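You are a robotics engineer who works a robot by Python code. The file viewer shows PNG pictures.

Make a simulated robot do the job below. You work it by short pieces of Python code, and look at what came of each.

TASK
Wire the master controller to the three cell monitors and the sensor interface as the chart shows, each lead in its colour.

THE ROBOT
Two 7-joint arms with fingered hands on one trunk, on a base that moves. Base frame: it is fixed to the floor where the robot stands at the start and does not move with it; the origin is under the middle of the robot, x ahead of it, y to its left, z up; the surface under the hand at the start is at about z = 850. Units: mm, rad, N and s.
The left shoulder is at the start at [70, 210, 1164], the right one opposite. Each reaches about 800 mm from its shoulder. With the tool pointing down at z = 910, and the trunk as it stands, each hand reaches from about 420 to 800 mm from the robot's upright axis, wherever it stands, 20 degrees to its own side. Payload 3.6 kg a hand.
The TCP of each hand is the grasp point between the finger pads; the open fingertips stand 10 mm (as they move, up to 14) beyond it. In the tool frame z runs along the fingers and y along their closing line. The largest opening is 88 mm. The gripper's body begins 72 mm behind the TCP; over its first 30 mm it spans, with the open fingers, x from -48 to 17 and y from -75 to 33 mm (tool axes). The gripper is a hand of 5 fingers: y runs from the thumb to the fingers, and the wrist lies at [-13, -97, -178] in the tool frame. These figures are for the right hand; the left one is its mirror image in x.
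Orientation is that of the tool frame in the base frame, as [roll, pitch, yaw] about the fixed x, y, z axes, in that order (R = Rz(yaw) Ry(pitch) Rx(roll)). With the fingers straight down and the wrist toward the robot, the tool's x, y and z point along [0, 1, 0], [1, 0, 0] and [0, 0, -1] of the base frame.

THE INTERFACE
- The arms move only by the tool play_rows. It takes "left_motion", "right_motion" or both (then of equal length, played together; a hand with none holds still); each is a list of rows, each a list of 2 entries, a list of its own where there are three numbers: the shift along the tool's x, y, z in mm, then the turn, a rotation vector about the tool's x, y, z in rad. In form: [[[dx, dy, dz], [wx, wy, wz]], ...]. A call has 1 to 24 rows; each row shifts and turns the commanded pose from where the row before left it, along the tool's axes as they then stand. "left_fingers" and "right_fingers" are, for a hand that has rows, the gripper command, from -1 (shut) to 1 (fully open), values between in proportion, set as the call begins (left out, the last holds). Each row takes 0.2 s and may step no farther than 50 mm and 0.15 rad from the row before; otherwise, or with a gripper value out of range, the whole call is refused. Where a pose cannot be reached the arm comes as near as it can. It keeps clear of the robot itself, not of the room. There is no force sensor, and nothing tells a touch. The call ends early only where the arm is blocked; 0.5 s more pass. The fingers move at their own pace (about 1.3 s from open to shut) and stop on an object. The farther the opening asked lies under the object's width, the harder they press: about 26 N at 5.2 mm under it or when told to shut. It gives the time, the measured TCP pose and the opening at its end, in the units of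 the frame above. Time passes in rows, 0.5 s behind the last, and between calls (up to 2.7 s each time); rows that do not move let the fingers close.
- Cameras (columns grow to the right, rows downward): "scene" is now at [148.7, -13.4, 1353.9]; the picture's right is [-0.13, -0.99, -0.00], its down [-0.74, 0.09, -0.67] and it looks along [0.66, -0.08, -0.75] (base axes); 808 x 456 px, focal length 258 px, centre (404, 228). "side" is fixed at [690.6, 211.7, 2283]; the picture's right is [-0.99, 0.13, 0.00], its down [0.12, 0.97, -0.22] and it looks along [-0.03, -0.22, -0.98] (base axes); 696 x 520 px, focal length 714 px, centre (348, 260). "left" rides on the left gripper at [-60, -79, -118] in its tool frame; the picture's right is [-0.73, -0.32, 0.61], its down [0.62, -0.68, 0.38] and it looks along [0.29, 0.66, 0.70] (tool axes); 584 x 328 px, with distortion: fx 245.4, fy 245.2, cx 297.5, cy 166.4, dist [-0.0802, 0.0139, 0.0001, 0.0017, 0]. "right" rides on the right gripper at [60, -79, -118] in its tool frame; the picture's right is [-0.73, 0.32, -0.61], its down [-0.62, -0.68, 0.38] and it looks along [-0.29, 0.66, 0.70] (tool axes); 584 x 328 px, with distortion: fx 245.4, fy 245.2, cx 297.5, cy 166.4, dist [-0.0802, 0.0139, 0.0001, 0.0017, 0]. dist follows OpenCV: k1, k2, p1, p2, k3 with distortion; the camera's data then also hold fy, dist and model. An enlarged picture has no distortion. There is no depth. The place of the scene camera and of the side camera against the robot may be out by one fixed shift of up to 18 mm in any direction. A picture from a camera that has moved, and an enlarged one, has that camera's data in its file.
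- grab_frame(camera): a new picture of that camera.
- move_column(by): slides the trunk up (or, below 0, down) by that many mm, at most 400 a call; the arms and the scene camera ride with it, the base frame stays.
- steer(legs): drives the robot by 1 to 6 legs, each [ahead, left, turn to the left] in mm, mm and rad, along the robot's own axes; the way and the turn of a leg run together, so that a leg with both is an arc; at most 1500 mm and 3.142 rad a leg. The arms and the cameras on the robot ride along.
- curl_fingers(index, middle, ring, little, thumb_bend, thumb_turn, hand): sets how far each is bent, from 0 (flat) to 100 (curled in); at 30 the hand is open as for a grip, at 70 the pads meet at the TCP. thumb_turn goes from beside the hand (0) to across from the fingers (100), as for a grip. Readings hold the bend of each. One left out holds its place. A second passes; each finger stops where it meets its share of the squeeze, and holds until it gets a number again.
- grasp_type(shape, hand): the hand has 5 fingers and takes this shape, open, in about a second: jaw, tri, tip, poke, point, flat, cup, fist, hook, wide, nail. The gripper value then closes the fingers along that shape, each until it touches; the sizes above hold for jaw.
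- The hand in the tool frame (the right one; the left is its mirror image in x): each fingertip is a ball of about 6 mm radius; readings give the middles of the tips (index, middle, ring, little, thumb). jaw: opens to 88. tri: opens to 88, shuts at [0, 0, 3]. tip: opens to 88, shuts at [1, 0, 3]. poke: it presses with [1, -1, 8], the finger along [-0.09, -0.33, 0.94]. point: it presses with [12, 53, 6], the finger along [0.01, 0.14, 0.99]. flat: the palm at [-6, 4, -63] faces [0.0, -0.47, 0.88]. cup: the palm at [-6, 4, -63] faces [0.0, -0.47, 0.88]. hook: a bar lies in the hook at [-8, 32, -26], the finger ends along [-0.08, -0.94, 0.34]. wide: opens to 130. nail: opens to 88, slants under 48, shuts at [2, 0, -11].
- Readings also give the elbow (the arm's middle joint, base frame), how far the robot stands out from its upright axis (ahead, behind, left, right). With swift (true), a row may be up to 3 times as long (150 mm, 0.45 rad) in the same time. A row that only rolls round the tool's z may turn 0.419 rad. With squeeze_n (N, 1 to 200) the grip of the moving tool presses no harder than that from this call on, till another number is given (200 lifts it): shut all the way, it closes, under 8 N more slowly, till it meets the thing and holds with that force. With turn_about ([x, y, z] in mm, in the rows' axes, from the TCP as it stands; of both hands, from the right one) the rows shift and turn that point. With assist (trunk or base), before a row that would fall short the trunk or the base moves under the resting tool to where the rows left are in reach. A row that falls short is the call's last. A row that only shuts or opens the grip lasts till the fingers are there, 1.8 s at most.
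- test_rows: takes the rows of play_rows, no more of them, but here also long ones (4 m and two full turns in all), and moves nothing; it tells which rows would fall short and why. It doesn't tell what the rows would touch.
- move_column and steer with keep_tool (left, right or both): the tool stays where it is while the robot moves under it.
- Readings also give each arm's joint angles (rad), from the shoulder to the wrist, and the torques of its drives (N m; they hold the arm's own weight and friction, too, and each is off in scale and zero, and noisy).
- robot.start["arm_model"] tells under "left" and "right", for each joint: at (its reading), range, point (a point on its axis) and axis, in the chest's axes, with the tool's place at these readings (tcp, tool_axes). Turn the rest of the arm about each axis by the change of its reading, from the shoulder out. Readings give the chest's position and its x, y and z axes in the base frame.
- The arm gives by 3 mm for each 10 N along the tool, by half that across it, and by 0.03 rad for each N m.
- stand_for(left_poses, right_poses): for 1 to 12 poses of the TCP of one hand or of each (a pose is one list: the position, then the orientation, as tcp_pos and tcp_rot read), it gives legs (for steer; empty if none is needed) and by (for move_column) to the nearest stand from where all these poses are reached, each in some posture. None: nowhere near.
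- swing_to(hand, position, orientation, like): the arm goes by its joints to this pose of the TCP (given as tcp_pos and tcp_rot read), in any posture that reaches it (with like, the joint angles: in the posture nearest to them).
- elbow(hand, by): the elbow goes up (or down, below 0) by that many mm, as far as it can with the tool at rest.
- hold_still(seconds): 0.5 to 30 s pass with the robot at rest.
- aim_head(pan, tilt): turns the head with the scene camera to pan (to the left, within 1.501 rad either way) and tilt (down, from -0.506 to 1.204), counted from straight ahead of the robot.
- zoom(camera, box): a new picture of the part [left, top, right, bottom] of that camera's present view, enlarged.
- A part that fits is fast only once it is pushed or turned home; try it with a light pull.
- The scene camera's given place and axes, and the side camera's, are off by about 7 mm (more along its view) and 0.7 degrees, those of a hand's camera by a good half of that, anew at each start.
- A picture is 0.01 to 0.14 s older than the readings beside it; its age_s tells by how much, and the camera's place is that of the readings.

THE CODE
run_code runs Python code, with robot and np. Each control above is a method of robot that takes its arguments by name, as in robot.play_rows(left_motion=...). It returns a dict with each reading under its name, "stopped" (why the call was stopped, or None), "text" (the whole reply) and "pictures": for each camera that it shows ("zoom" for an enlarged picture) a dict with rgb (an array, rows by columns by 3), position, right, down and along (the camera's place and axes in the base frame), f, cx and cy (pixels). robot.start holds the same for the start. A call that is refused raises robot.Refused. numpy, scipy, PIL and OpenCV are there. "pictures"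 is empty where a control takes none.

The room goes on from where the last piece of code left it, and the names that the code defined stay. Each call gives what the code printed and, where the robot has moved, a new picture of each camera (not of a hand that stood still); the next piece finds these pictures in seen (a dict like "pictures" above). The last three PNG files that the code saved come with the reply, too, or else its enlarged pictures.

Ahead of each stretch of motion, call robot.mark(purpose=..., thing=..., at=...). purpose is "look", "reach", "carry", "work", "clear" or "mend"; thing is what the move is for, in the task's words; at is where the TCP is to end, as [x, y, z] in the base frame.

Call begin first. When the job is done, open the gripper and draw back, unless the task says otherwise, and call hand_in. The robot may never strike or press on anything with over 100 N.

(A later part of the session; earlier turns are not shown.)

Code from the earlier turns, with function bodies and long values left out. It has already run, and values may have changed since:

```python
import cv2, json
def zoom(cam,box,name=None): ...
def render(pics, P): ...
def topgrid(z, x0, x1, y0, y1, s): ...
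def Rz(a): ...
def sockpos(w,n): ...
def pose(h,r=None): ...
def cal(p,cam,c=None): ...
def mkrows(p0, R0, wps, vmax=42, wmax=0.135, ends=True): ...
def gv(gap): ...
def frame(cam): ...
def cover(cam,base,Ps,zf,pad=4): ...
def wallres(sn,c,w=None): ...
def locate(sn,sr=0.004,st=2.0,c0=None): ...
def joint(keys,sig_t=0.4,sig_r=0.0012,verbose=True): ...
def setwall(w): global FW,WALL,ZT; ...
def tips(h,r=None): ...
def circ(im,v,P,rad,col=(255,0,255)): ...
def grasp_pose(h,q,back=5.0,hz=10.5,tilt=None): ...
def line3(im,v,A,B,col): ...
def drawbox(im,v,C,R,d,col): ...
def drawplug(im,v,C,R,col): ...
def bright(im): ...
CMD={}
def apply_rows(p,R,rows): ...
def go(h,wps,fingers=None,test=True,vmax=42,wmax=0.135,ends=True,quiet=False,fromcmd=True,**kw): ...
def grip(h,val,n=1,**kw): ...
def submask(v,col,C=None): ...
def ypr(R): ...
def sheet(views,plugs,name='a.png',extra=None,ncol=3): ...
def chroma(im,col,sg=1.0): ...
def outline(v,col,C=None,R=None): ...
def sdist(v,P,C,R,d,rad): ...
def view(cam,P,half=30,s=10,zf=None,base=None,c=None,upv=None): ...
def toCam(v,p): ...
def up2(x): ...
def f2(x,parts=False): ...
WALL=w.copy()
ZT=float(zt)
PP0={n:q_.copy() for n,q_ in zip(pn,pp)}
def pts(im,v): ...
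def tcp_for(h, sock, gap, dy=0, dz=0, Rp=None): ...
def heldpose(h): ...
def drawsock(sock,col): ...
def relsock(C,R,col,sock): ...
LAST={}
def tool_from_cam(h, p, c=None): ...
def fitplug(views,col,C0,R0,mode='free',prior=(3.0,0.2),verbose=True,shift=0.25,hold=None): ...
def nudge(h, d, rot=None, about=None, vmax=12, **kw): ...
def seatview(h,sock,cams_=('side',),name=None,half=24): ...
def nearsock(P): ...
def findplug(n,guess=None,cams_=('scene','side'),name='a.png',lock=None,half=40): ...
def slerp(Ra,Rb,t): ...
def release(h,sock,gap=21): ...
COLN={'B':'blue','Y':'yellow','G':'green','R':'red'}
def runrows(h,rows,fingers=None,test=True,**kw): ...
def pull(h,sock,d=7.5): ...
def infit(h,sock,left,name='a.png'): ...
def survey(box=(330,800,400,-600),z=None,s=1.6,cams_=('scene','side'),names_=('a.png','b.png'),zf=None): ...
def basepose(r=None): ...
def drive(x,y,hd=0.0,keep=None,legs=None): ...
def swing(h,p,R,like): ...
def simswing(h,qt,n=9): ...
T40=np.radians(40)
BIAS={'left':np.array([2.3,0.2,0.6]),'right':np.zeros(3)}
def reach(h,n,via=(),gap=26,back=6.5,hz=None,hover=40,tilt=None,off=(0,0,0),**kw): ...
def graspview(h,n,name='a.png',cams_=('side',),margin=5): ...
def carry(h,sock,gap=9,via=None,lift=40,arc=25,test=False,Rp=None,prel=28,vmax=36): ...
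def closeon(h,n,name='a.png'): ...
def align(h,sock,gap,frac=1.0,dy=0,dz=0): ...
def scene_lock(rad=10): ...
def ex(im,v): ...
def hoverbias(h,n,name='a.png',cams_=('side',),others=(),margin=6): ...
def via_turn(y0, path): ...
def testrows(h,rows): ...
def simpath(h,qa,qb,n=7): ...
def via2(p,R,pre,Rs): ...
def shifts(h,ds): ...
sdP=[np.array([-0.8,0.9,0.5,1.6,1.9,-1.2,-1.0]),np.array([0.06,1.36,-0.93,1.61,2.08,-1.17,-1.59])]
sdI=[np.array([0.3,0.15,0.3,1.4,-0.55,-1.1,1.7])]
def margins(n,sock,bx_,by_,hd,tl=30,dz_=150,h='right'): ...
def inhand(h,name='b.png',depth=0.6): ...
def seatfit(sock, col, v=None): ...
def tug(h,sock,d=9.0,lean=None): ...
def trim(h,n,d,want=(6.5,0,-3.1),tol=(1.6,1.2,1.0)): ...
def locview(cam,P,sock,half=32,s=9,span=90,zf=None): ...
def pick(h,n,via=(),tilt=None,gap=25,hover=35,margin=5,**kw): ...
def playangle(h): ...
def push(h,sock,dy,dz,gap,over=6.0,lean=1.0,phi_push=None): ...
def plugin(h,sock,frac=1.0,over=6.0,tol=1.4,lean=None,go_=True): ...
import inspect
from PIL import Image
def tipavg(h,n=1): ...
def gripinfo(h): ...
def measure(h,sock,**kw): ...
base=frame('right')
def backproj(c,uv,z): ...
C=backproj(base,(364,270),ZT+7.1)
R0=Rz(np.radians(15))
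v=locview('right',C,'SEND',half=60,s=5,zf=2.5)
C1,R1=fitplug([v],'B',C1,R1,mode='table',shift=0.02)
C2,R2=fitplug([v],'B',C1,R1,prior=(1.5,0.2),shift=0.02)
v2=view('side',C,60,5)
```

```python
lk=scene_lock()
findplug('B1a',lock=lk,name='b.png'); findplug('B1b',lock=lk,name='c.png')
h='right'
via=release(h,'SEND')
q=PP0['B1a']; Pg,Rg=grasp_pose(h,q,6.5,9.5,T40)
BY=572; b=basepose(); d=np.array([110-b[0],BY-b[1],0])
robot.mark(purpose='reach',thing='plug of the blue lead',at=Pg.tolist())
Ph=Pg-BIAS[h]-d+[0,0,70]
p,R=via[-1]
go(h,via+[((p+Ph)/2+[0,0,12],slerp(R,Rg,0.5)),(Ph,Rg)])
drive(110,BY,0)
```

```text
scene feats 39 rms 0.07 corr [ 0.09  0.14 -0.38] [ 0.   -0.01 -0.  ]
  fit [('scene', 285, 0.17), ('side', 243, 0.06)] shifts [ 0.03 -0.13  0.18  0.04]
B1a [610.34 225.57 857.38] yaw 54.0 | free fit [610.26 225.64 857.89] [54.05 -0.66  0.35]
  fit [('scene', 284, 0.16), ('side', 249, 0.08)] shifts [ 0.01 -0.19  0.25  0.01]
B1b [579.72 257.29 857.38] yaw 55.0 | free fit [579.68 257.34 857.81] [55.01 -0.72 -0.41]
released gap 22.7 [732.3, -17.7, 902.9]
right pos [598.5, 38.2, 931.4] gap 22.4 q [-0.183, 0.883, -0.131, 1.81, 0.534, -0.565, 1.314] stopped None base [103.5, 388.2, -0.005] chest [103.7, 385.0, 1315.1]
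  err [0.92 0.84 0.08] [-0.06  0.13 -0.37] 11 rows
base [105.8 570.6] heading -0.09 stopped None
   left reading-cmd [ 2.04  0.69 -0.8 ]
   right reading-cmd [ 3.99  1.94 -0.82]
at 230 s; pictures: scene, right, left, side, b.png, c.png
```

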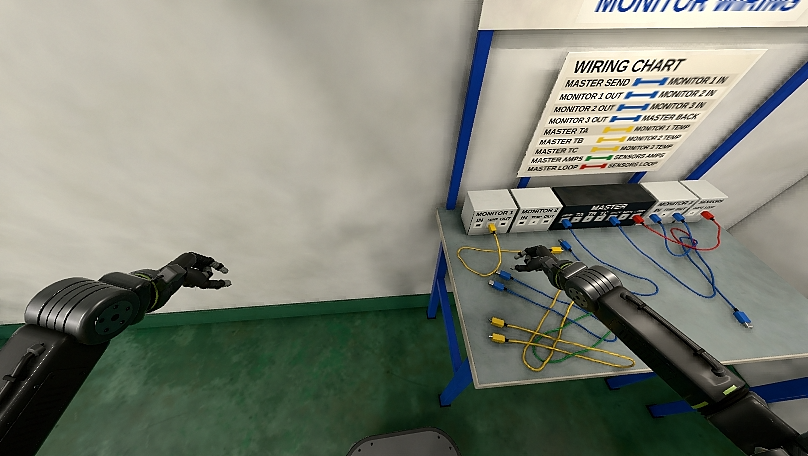

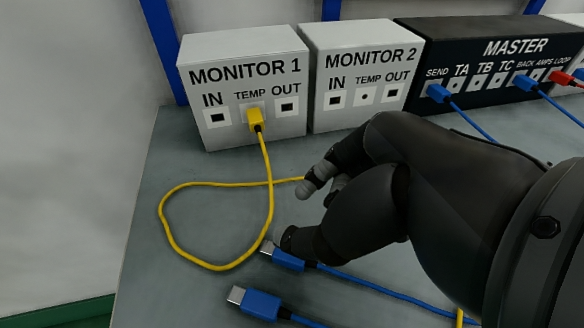

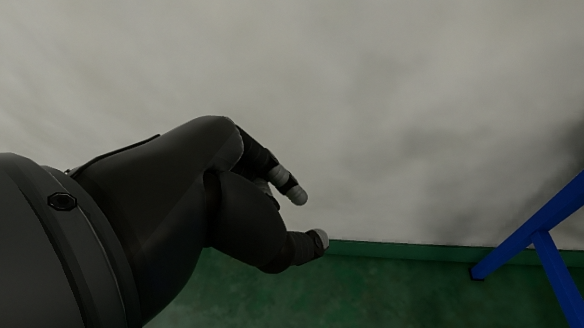

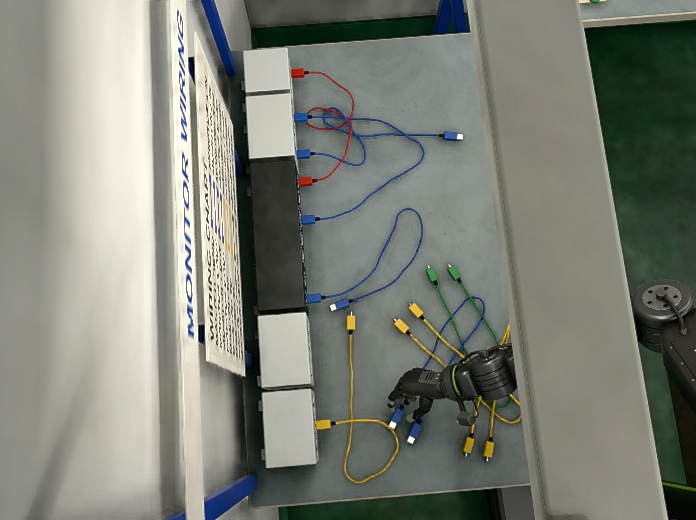

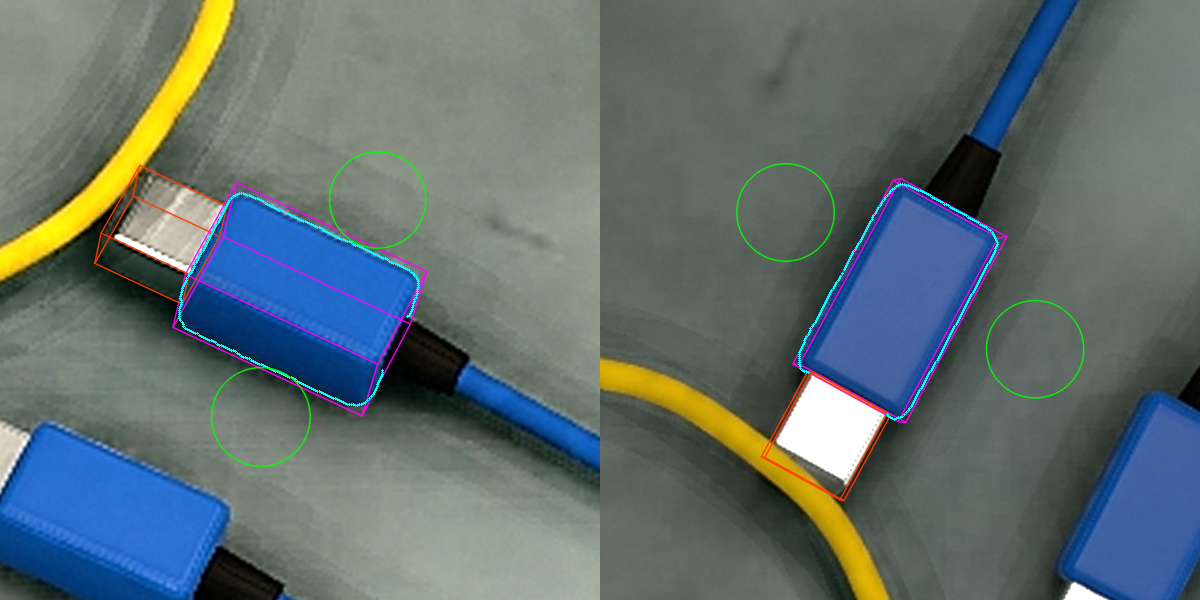

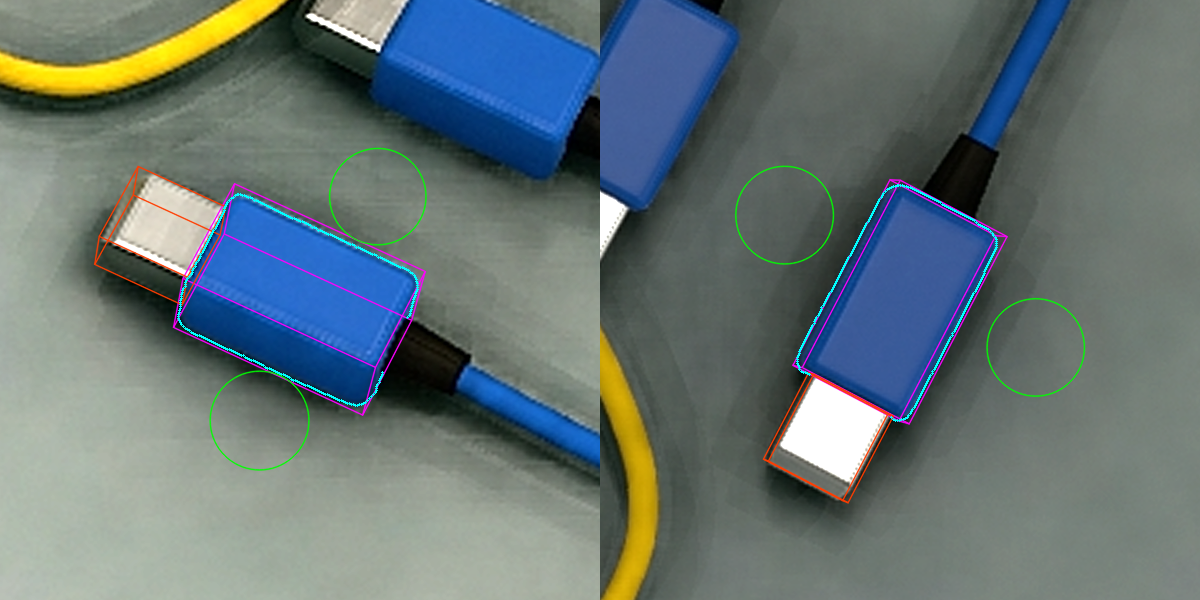

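```python
CMD['right']=pose('right'); CMD['left']=pose('left')
h='right'
b=hoverbias(h,'B1a',name='a.png'); print(BIAS[h],b)
def trim(h,n,d,want=(6.5,0,-2.55),tol=(1.6,1.3,0.55)):
    e=np.array(d)-np.array(want)
    if (np.abs(e)>np.array(tol)).any():
        p,R=CMD[h]; dw=Rz(PP0[n][2])@e; go(h,[(p+dw,R)],quiet=True)
        c,Rh,col=LAST['gv']; LAST['gv']=(c-R.T@dw,Rh,col); return True
def descend(h,n,b,gap=25,tilt=T40,back=6.5,via=(),dz=0.0,off=(0,0,0)):
    # straight down from a hover, b = true TCP - command as seen from the hover
    q=PP0[n]; hz=7.1+2.55+dz+(3.3*np.cos(tilt)-0.5*np.sin(tilt)-2.2); Pg,Rg=grasp_pose(h,q,back,hz,tilt); Pg=Pg+Rz(q[2])@np.array(off,float)
    robot.mark(purpose='reach',thing='plug of the %s lead'%COLN[n[0]],at=Pg.tolist())
    Pc=Pg-b; p0,R0=CMD[h]; hv=min(25,(p0[2]-Pc[2])*0.6)
    rows=mkrows(p0,R0,list(via)+[(Pc+[0,0,hv],Rg)],vmax=28,ends=False); p1,R1=apply_rows(p0,R0,rows)
    rows+=[[(R1.T@np.array([0,0,-hv*f_])).tolist(),[0,0,0]] for f_ in(0.58,0.3,0.12)]
    runrows(h,rows,gv(gap) if gap else None); LAST['grasp']=(n,Pg,Rg)
```

```text
fit [('right', 167, 0.06)] shifts [0. 0.]
  true TCP - cmd [ 1.69 -1.48  0.52]  dyaw 0.10934509237975476
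[ 2.34 -0.85 -1.53] [ 1.69 -1.48  0.52]
at 230 s; pictures: a.png
```

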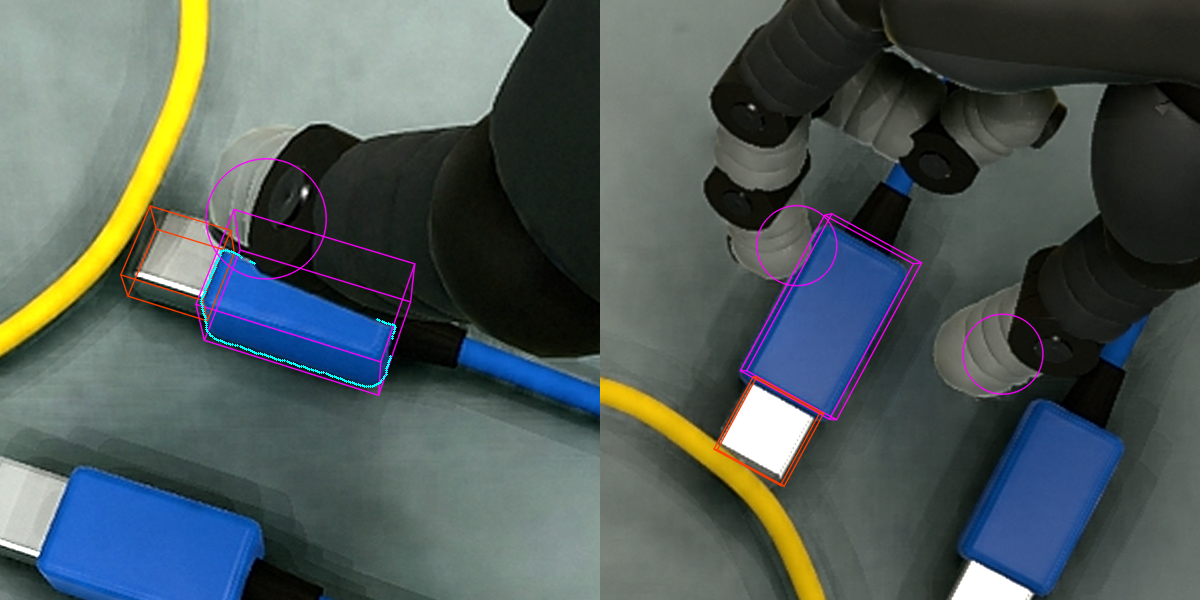

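```python
b2=hoverbias(h,'B1b',name='a.png')
v=locview('right',sockpos(WALL,'M1OUT'),'M1OUT',span=130); pw,Rw=tool_from_cam(h,v['base'],v['c']); print('wall lock',pw-CMD[h][0])
```

```text
fit [('right', 250, 0.06)] shifts [ 0. -0.]
  true TCP - cmd [ 1.86 -1.19 -1.22]  dyaw 0.24282060501107594
   right wall feats 14 14 rms 0.05 corr [-0.6  -0.    0.68] [ 0.01 -0.16 -0.07]
wall lock [ 1.49 -1.48  0.5 ]
at 230 s; pictures: a.png
```

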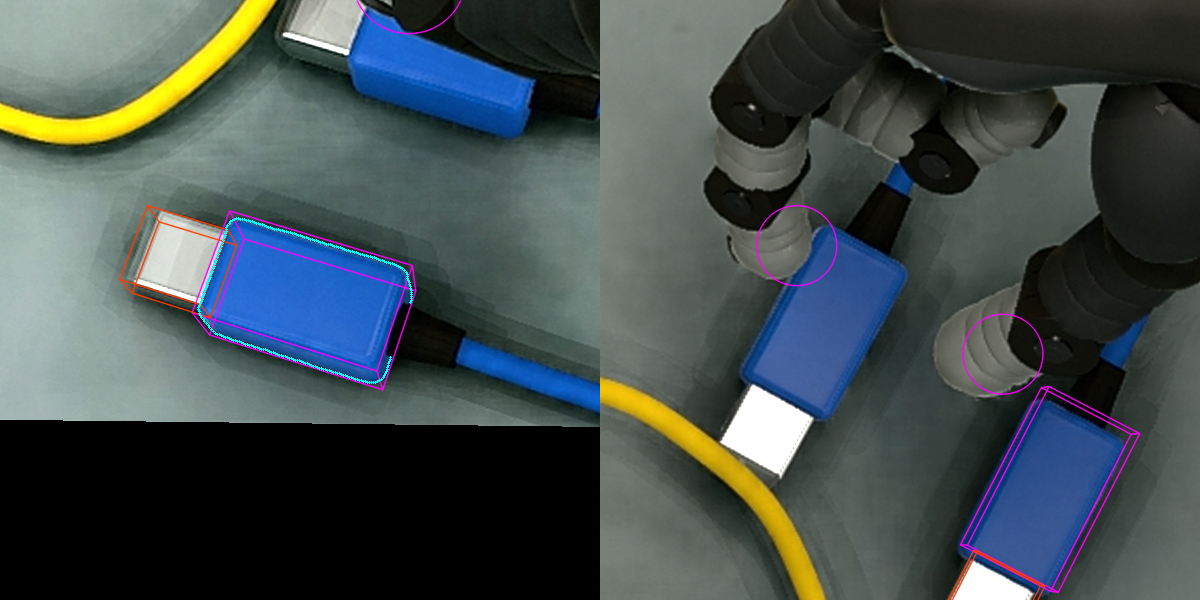

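```python
h='right'; n='B1a'
descend(h,n,np.array([2.0,-1.3,-0.7]),gap=24)
d=graspview(h,n,'c.png'); print(tips(h)[[0,4]])
```

```text
right pos [606.2, 220.7, 862.1] gap 24.3 q [-0.119, 0.78, -0.239, 1.585, 0.517, -0.4, 1.225] stopped None base [105.8, 570.6, -0.005] chest [111.3, 568.8, 1315.8]
  fit [('right', 185, 0.05)] shifts [ 0. -0.]
  plug in tool [ 1.84 -0.45  6.78] | plug minus TCP (plug axes) [ 5.76  0.43 -4.02] | seen minus known [-1.34 -0.35  1.3 ] dyaw 0.8
[[621.84 211.43 859.93]
 [592.14 234.33 859.39]]
at 232 s; pictures: scene, right, side, c.png
```

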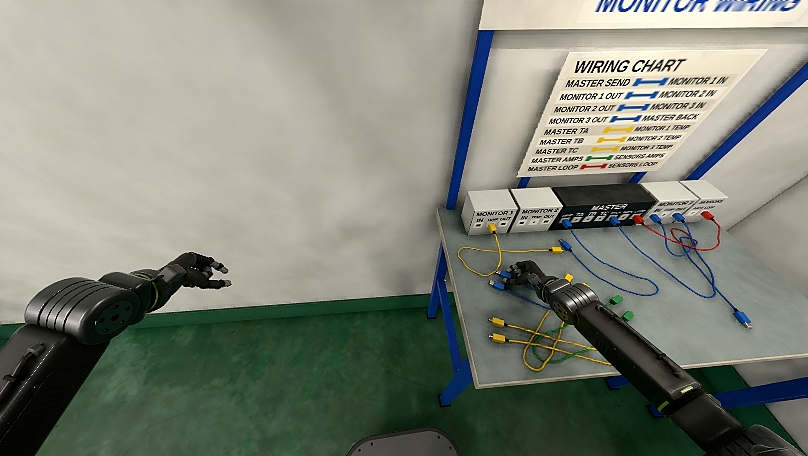

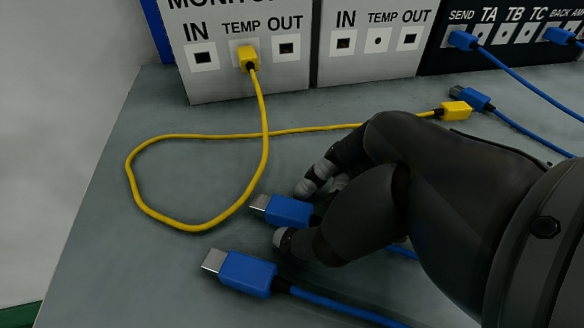

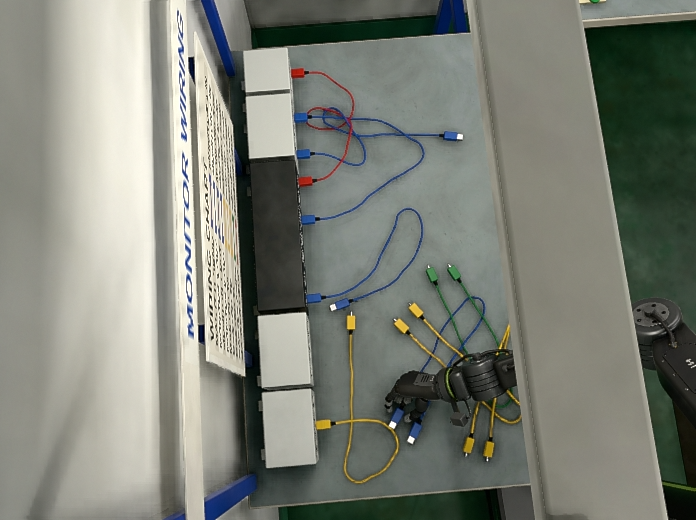

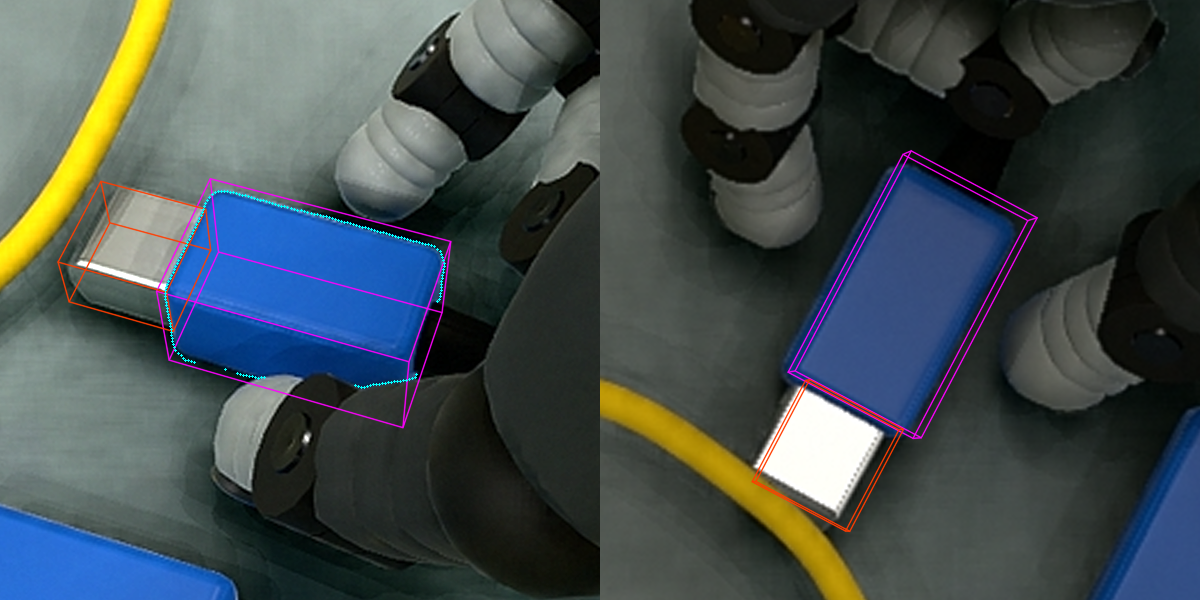

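```python
trim(h,n,d); closeon(h,n,'b.png'); gripinfo(h)
```

```text
err [0.16 0.03 0.83] [-0.15  0.2  -0.37] 1 rows
gap 11.6 tips [0.8, 13.0, 2.7] [0.5, -10.0, 2.0] pos [603.7, 221.4, 859.7] None
  fit [('right', 181, 0.05)] shifts [-0.  0.]
  held [3.31 1.12 5.16] was [ 3.35 -0.03  6.13] turned [0.93 0.27 2.78]
  tips in plug axes: index [ -4.3 -11.6   0.6] thumb [-3.42 11.39  0.32] play -2.0 gap 11.6
at 234 s; pictures: scene, right, side, b.png
```

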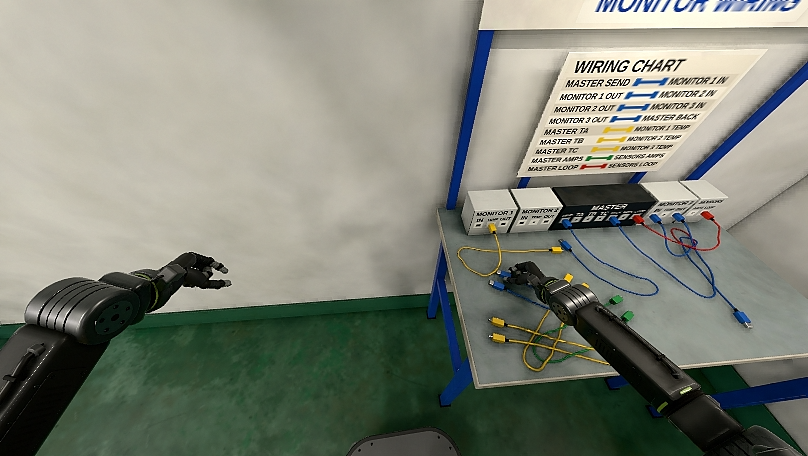

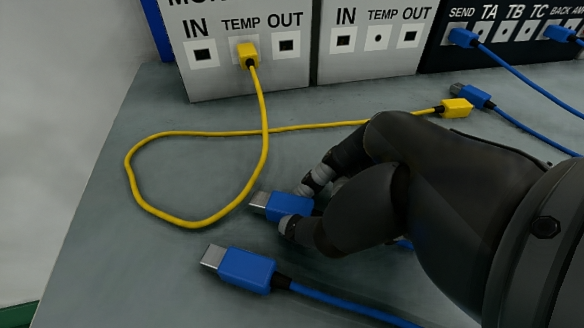

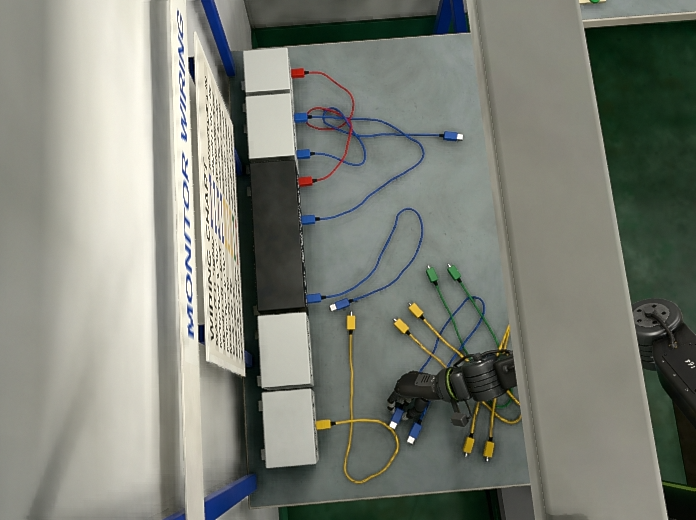

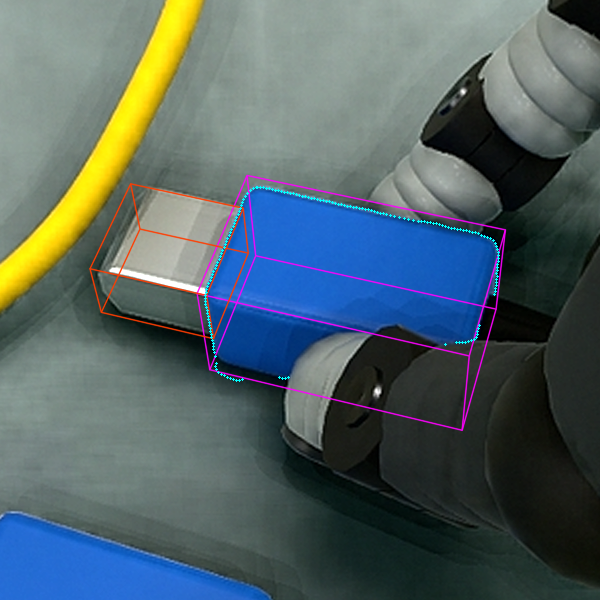

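```python
BIAS['right']=np.array([1.8,-0.5,0.0])
carry(h,'M2IN',gap=10,lift=35,arc=10,prel=24)
measure(h,'M2IN',prior=(1.2,0.12),margin=3.5,depth=0.5)
```

```text
right pos [719.1, 126.7, 904.4] gap 12.1 q [0.386, 0.208, 0.098, 1.201, -0.606, -1.025, 1.955] stopped None base [105.8, 570.6, -0.005] chest [111.1, 569.7, 1315.7]
   right wall feats 12 12 rms 0.09 corr [-0.52  1.44 -0.46] [-0.04 -0.31 -0.01]
  as held: [-10.89   0.81   1.15] [0.32 0.08 0.04]
  fit [('right', 142, 0.05)] shifts [ 0. -0.]
  TIP vs socket [-10.65   1.48   2.56] ypr [ 1.91 -4.42 -4.55] | moved in hand [-0.19  0.04  0.77] turned [-4.52 -4.55  1.41]
  tips in plug axes: index [ -4.8  -10.88   0.66] thumb [-4.2  12.34  1.85] play -5.9 gap 12.1
at 238 s; pictures: scene, right, side, a.png
```

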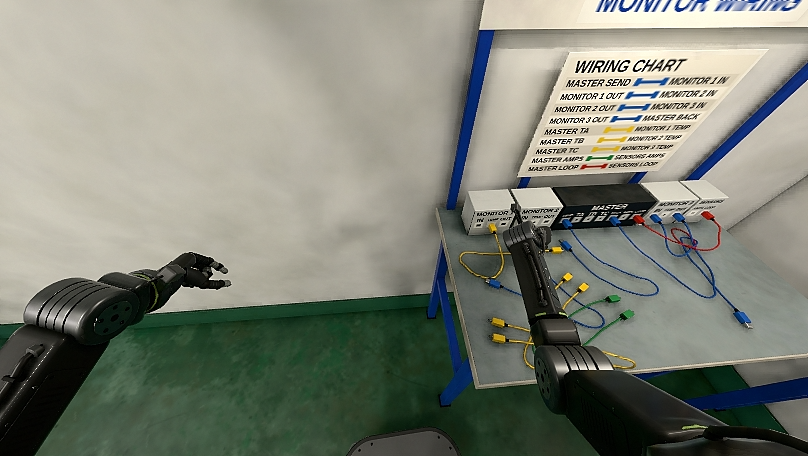

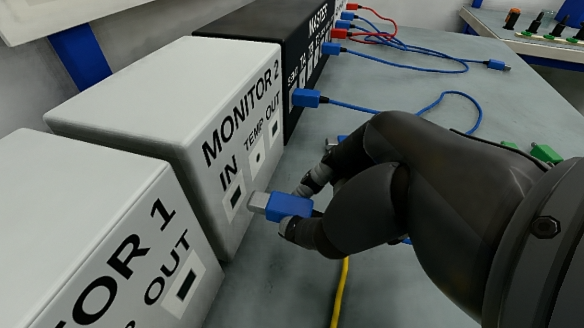

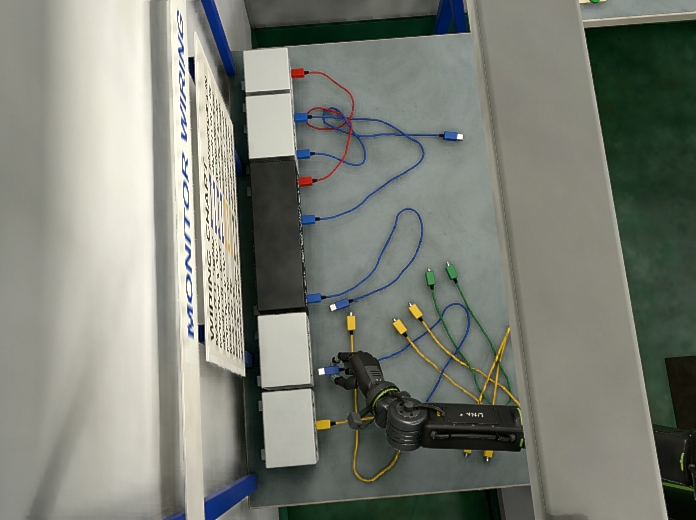

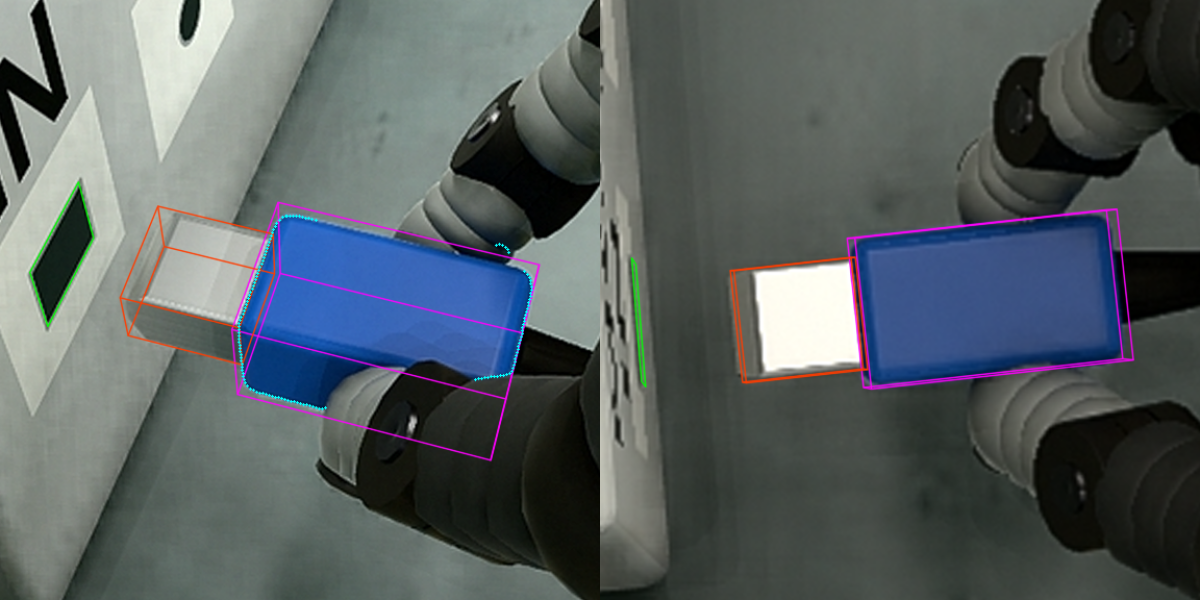

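```python
plugin('right','M2IN',lean=1.6)
```

```text
right pos [727.0, 125.5, 904.3] gap 12.5 q [0.471, 0.202, 0.122, 1.124, -0.539, -1.096, 1.888] stopped None base [105.8, 570.6, -0.005] chest [111.6, 569.7, 1315.7]
  err [ 0.68 -0.74  1.64] [-0.06  0.02  0.03] 2 rows
   right wall feats 9 9 rms 0.08 corr [-0.78 -0.28  0.07] [-0.08 -0.28  0.02]
  as held: [-2.38 -0.32  0.  ] [-0.14 -0.31 -0.15]
  fit [('right', 144, 0.08)] shifts [0. 0.]
  TIP vs socket [-1.61 -2.24  0.92] ypr [-3.21 -1.69  2.62] | moved in hand [0.87 0.37 0.27] turned [ 2.71 -1.45 -3.05]
  tips in plug axes: index [ -5.06 -10.66   1.04] thumb [-3.28 12.59  1.87] play -1.8 gap 12.5
NOT PUSHED
at 239 s; pictures: scene, right, side, b.png
```

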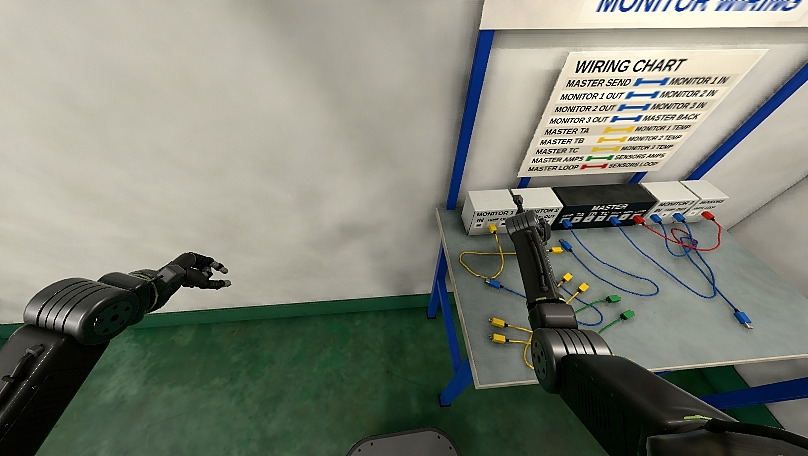

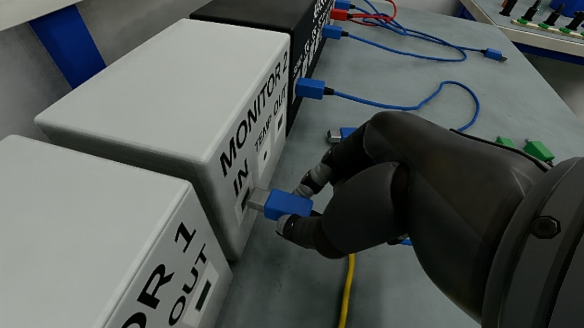

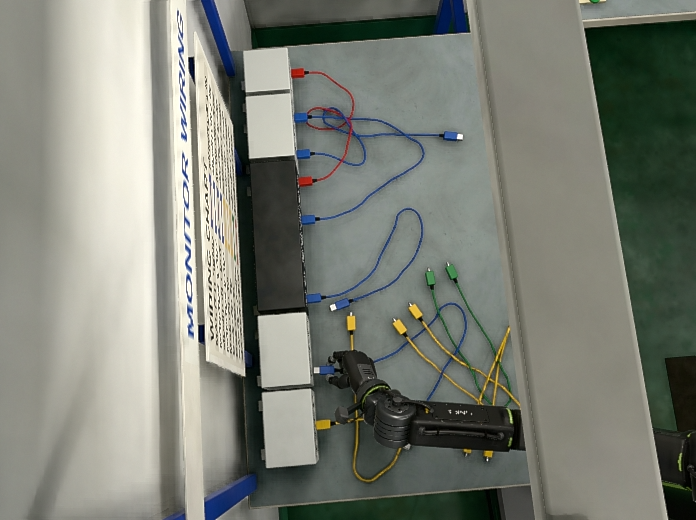

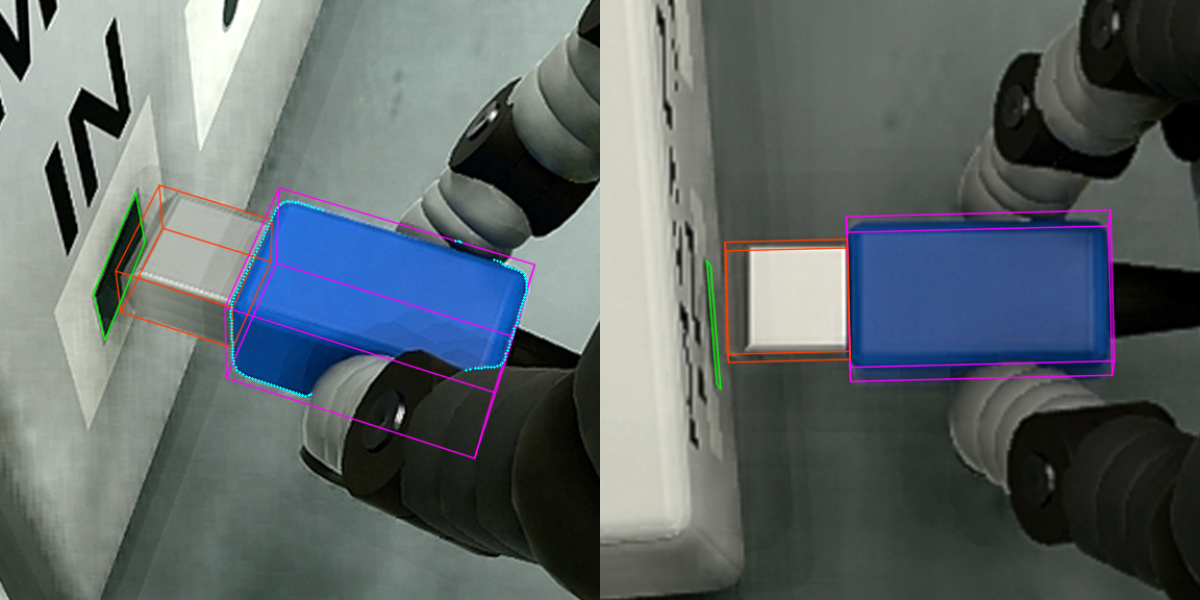

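```python
Pn,Rn=align(h,'M2IN',1.8,0.6); go(h,[(Pn,Rn)],wmax=0.09,vmax=8)
e,a=measure(h,'M2IN',depth=0.4,name='b.png',prior=(0.9,0.06),margin=2.2)
plugin('right','M2IN',lean=1.4,go_=False)
```

```text
right pos [726.3, 126.5, 902.5] gap 12.5 q [0.471, 0.208, 0.108, 1.122, -0.545, -1.098, 1.864] stopped None base [105.8, 570.6, -0.005] chest [111.3, 569.7, 1315.7]
  err [ 0.18 -0.94  0.22] [-0.02  0.03 -0.23] 1 rows
   right wall feats 10 10 rms 0.07 corr [-1.52  1.31  0.59] [-0.01 -0.34 -0.  ]
  as held: [-2.19  0.07 -0.28] [-1.67 -0.52  1.14]
  fit [('right', 156, 0.08)] shifts [0. 0.]
  TIP vs socket [-2.14 -0.08 -0.29] ypr [-1.82 -0.43  2.56] | moved in hand [0.07 0.08 0.  ] turned [ 1.42  0.08 -0.15]
  tips in plug axes: index [ -5.08 -10.57   1.26] thumb [-3.37 12.7   1.52] play -0.9 gap 12.5
  play -0.9 roll by 4.1
right pos [744.9, 125.4, 903.6] gap 10.6 q [0.59, 0.195, 0.112, 0.949, -0.579, -1.086, 1.932] stopped None base [105.7, 570.6, -0.005] chest [108.8, 569.2, 1314.5]
  give [-2.94 -2.61  0.59] torques [15.68, 2.18, -1.46, 6.2, 0.15, 2.08, 0.27] tips [0.4, 12.5, 2.7] [-2.2, -8.7, 2.6]
  seat M2IN: out by -0.74 mm, side 0.09, skew -0.3 deg (232 pts)
at 241 s; pictures: scene, right, side, b.png, a.png
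```

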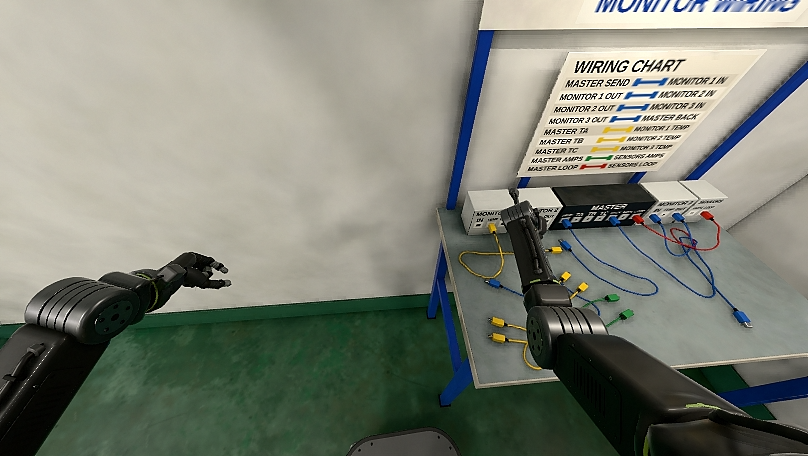

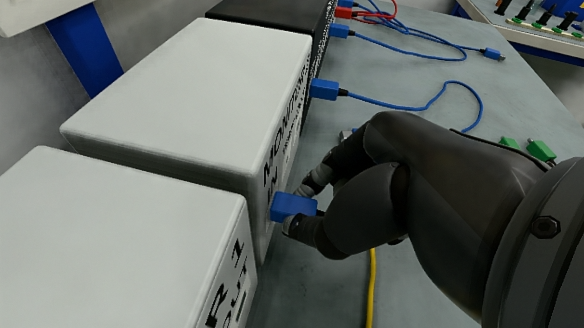

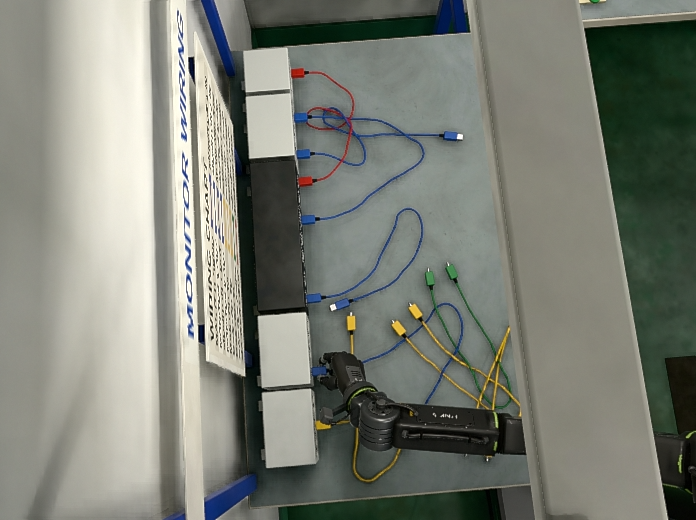

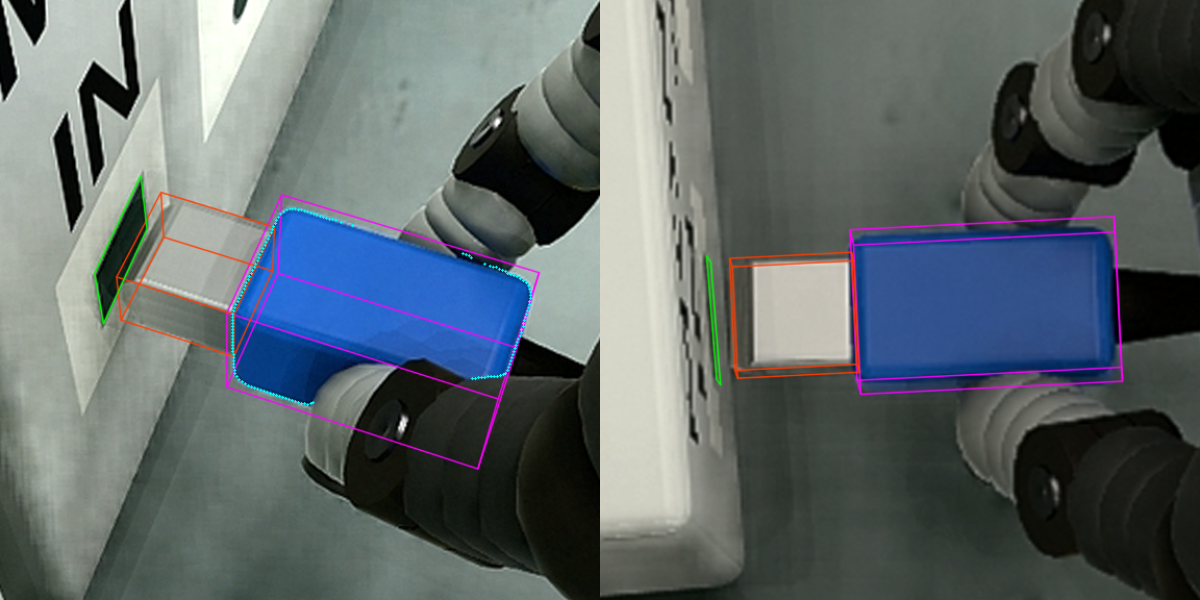

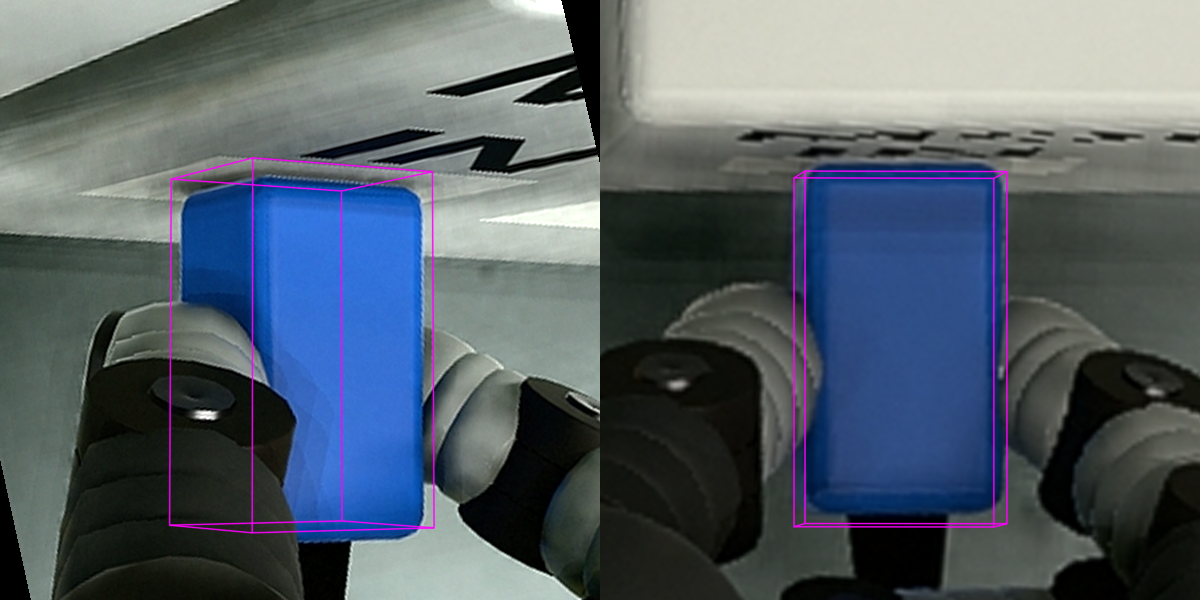

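```python
tug('right','M2IN',d=8.5)
findplug('B1b',cams_=('scene',),name='b.png',half=50)
```

```text
right pos [742.1, 125.6, 903.1] gap 10.7 q [0.555, 0.195, 0.117, 1.009, -0.569, -1.098, 1.916] stopped None base [106.0, 570.6, -0.003] chest [112.2, 568.7, 1315.5]
  give [ 2.76 -1.14  0.09] torques [10.24, 3.21, 0.28, 3.83, -0.21, -0.47, 0.04] tips [1.6, 11.5, 3.0] [1.1, -9.8, 1.6]
  seat M2IN: out by -0.52 mm, side 0.59, skew -1.8 deg (228 pts)
  scene feats 33 rms 0.06 corr [ 0.37 -0.2  -0.53] [-0.02 -0.02 -0.  ]
  fit [('scene', 225, 0.12)] shifts [-0.03  0.04]
B1b [588.17 266.39 857.38] yaw 57.6 | free fit [587.58 266.97 858.7 ] [57.41  0.05  4.07]
at 242 s; pictures: scene, side, c.png, b.png
```

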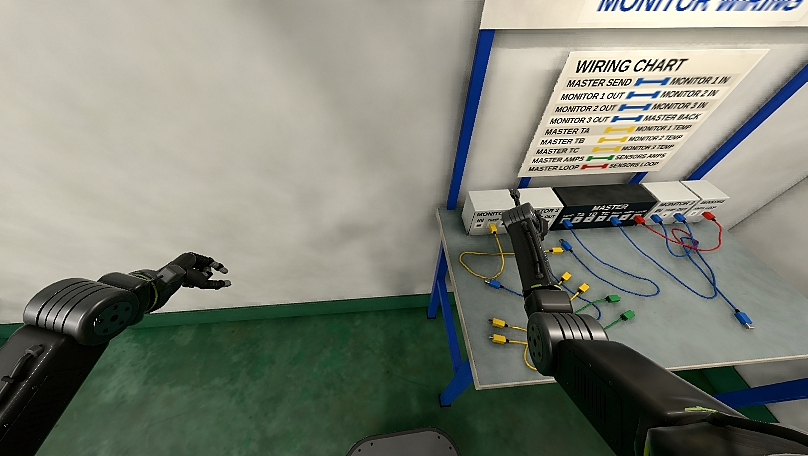

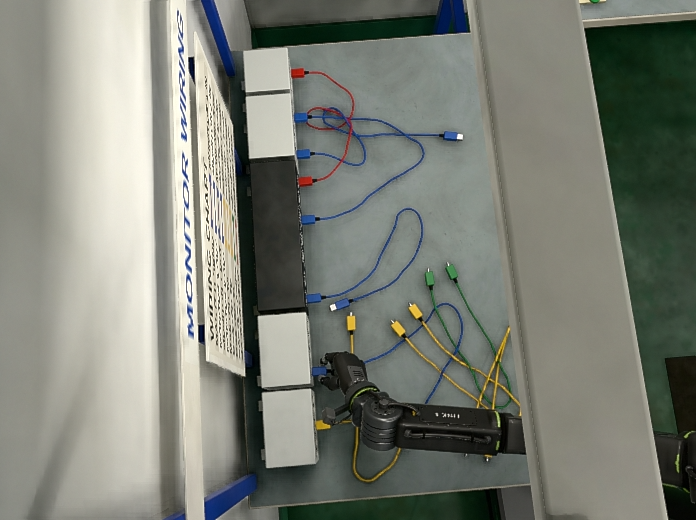

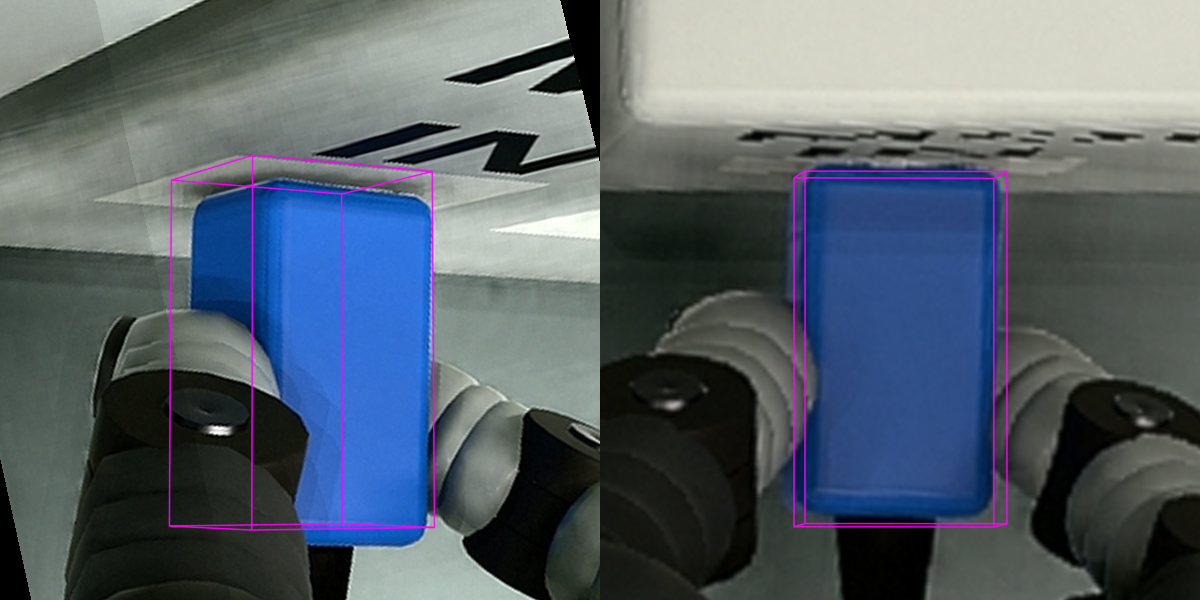

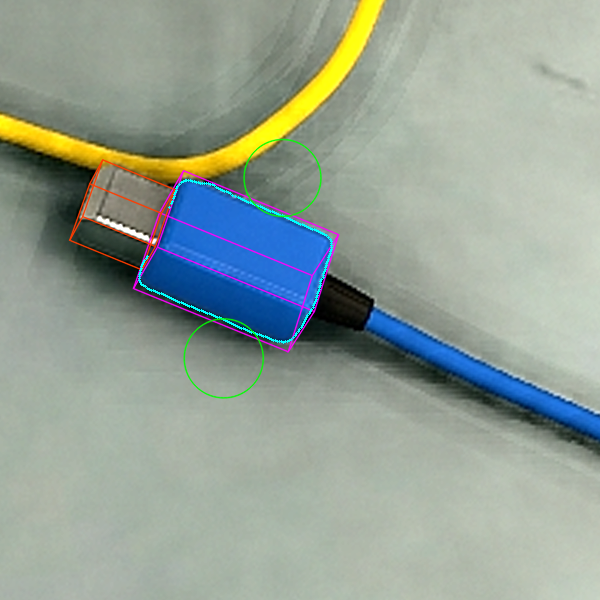

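```python
def room(n,cams_=('scene','side'),half=55,name='a.png',gap=24,back=6.5,z=ZT+2.0):
    q=PP0[n]; s=600/(2*half); G=topgrid(z,q[0]-half,q[0]+half,q[1]+half,q[1]-half,s); ims=[]
    for cam in cams_:
        b,c=scene_lock() if cam=='scene' else (frame(cam),None)
        cs=[[q[0]+a,q[1]+b_,z] for a in(-half,half) for b_ in(-half,half)]
        t=cover(cam,b,cs,6 if cam in('scene','side') else 2.5,0); im=bright(render([cal(p,cam,c) if c is not None else cal(p,cam) for p in t+[b]],G)).copy()
        R=Rz(q[2])
        def uv(P): return (int((q[1]+half-P[1])*s),int((q[0]+half-P[0])*s))
        C=np.array([q[0],q[1],0])
        cv2.polylines(im,[np.array([uv(C+R@[a,b_,0]) for a,b_ in((14,8),(14,-8),(-14,-8),(-14,8))])],True,(255,0,255),1)
        for sg in(-1,1): cv2.circle(im,uv(C+R@[-back+2.3,sg*(gap/2+6),0]),int(6*s),(0,255,0),1)
        ims.append(im[:600,:600])
    Image.fromarray(np.hstack(ims)).save(name)
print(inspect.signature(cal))
room('B1b')
```

```text
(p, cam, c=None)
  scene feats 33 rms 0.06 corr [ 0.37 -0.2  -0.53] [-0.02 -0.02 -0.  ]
at 242 s; pictures: a.png
```

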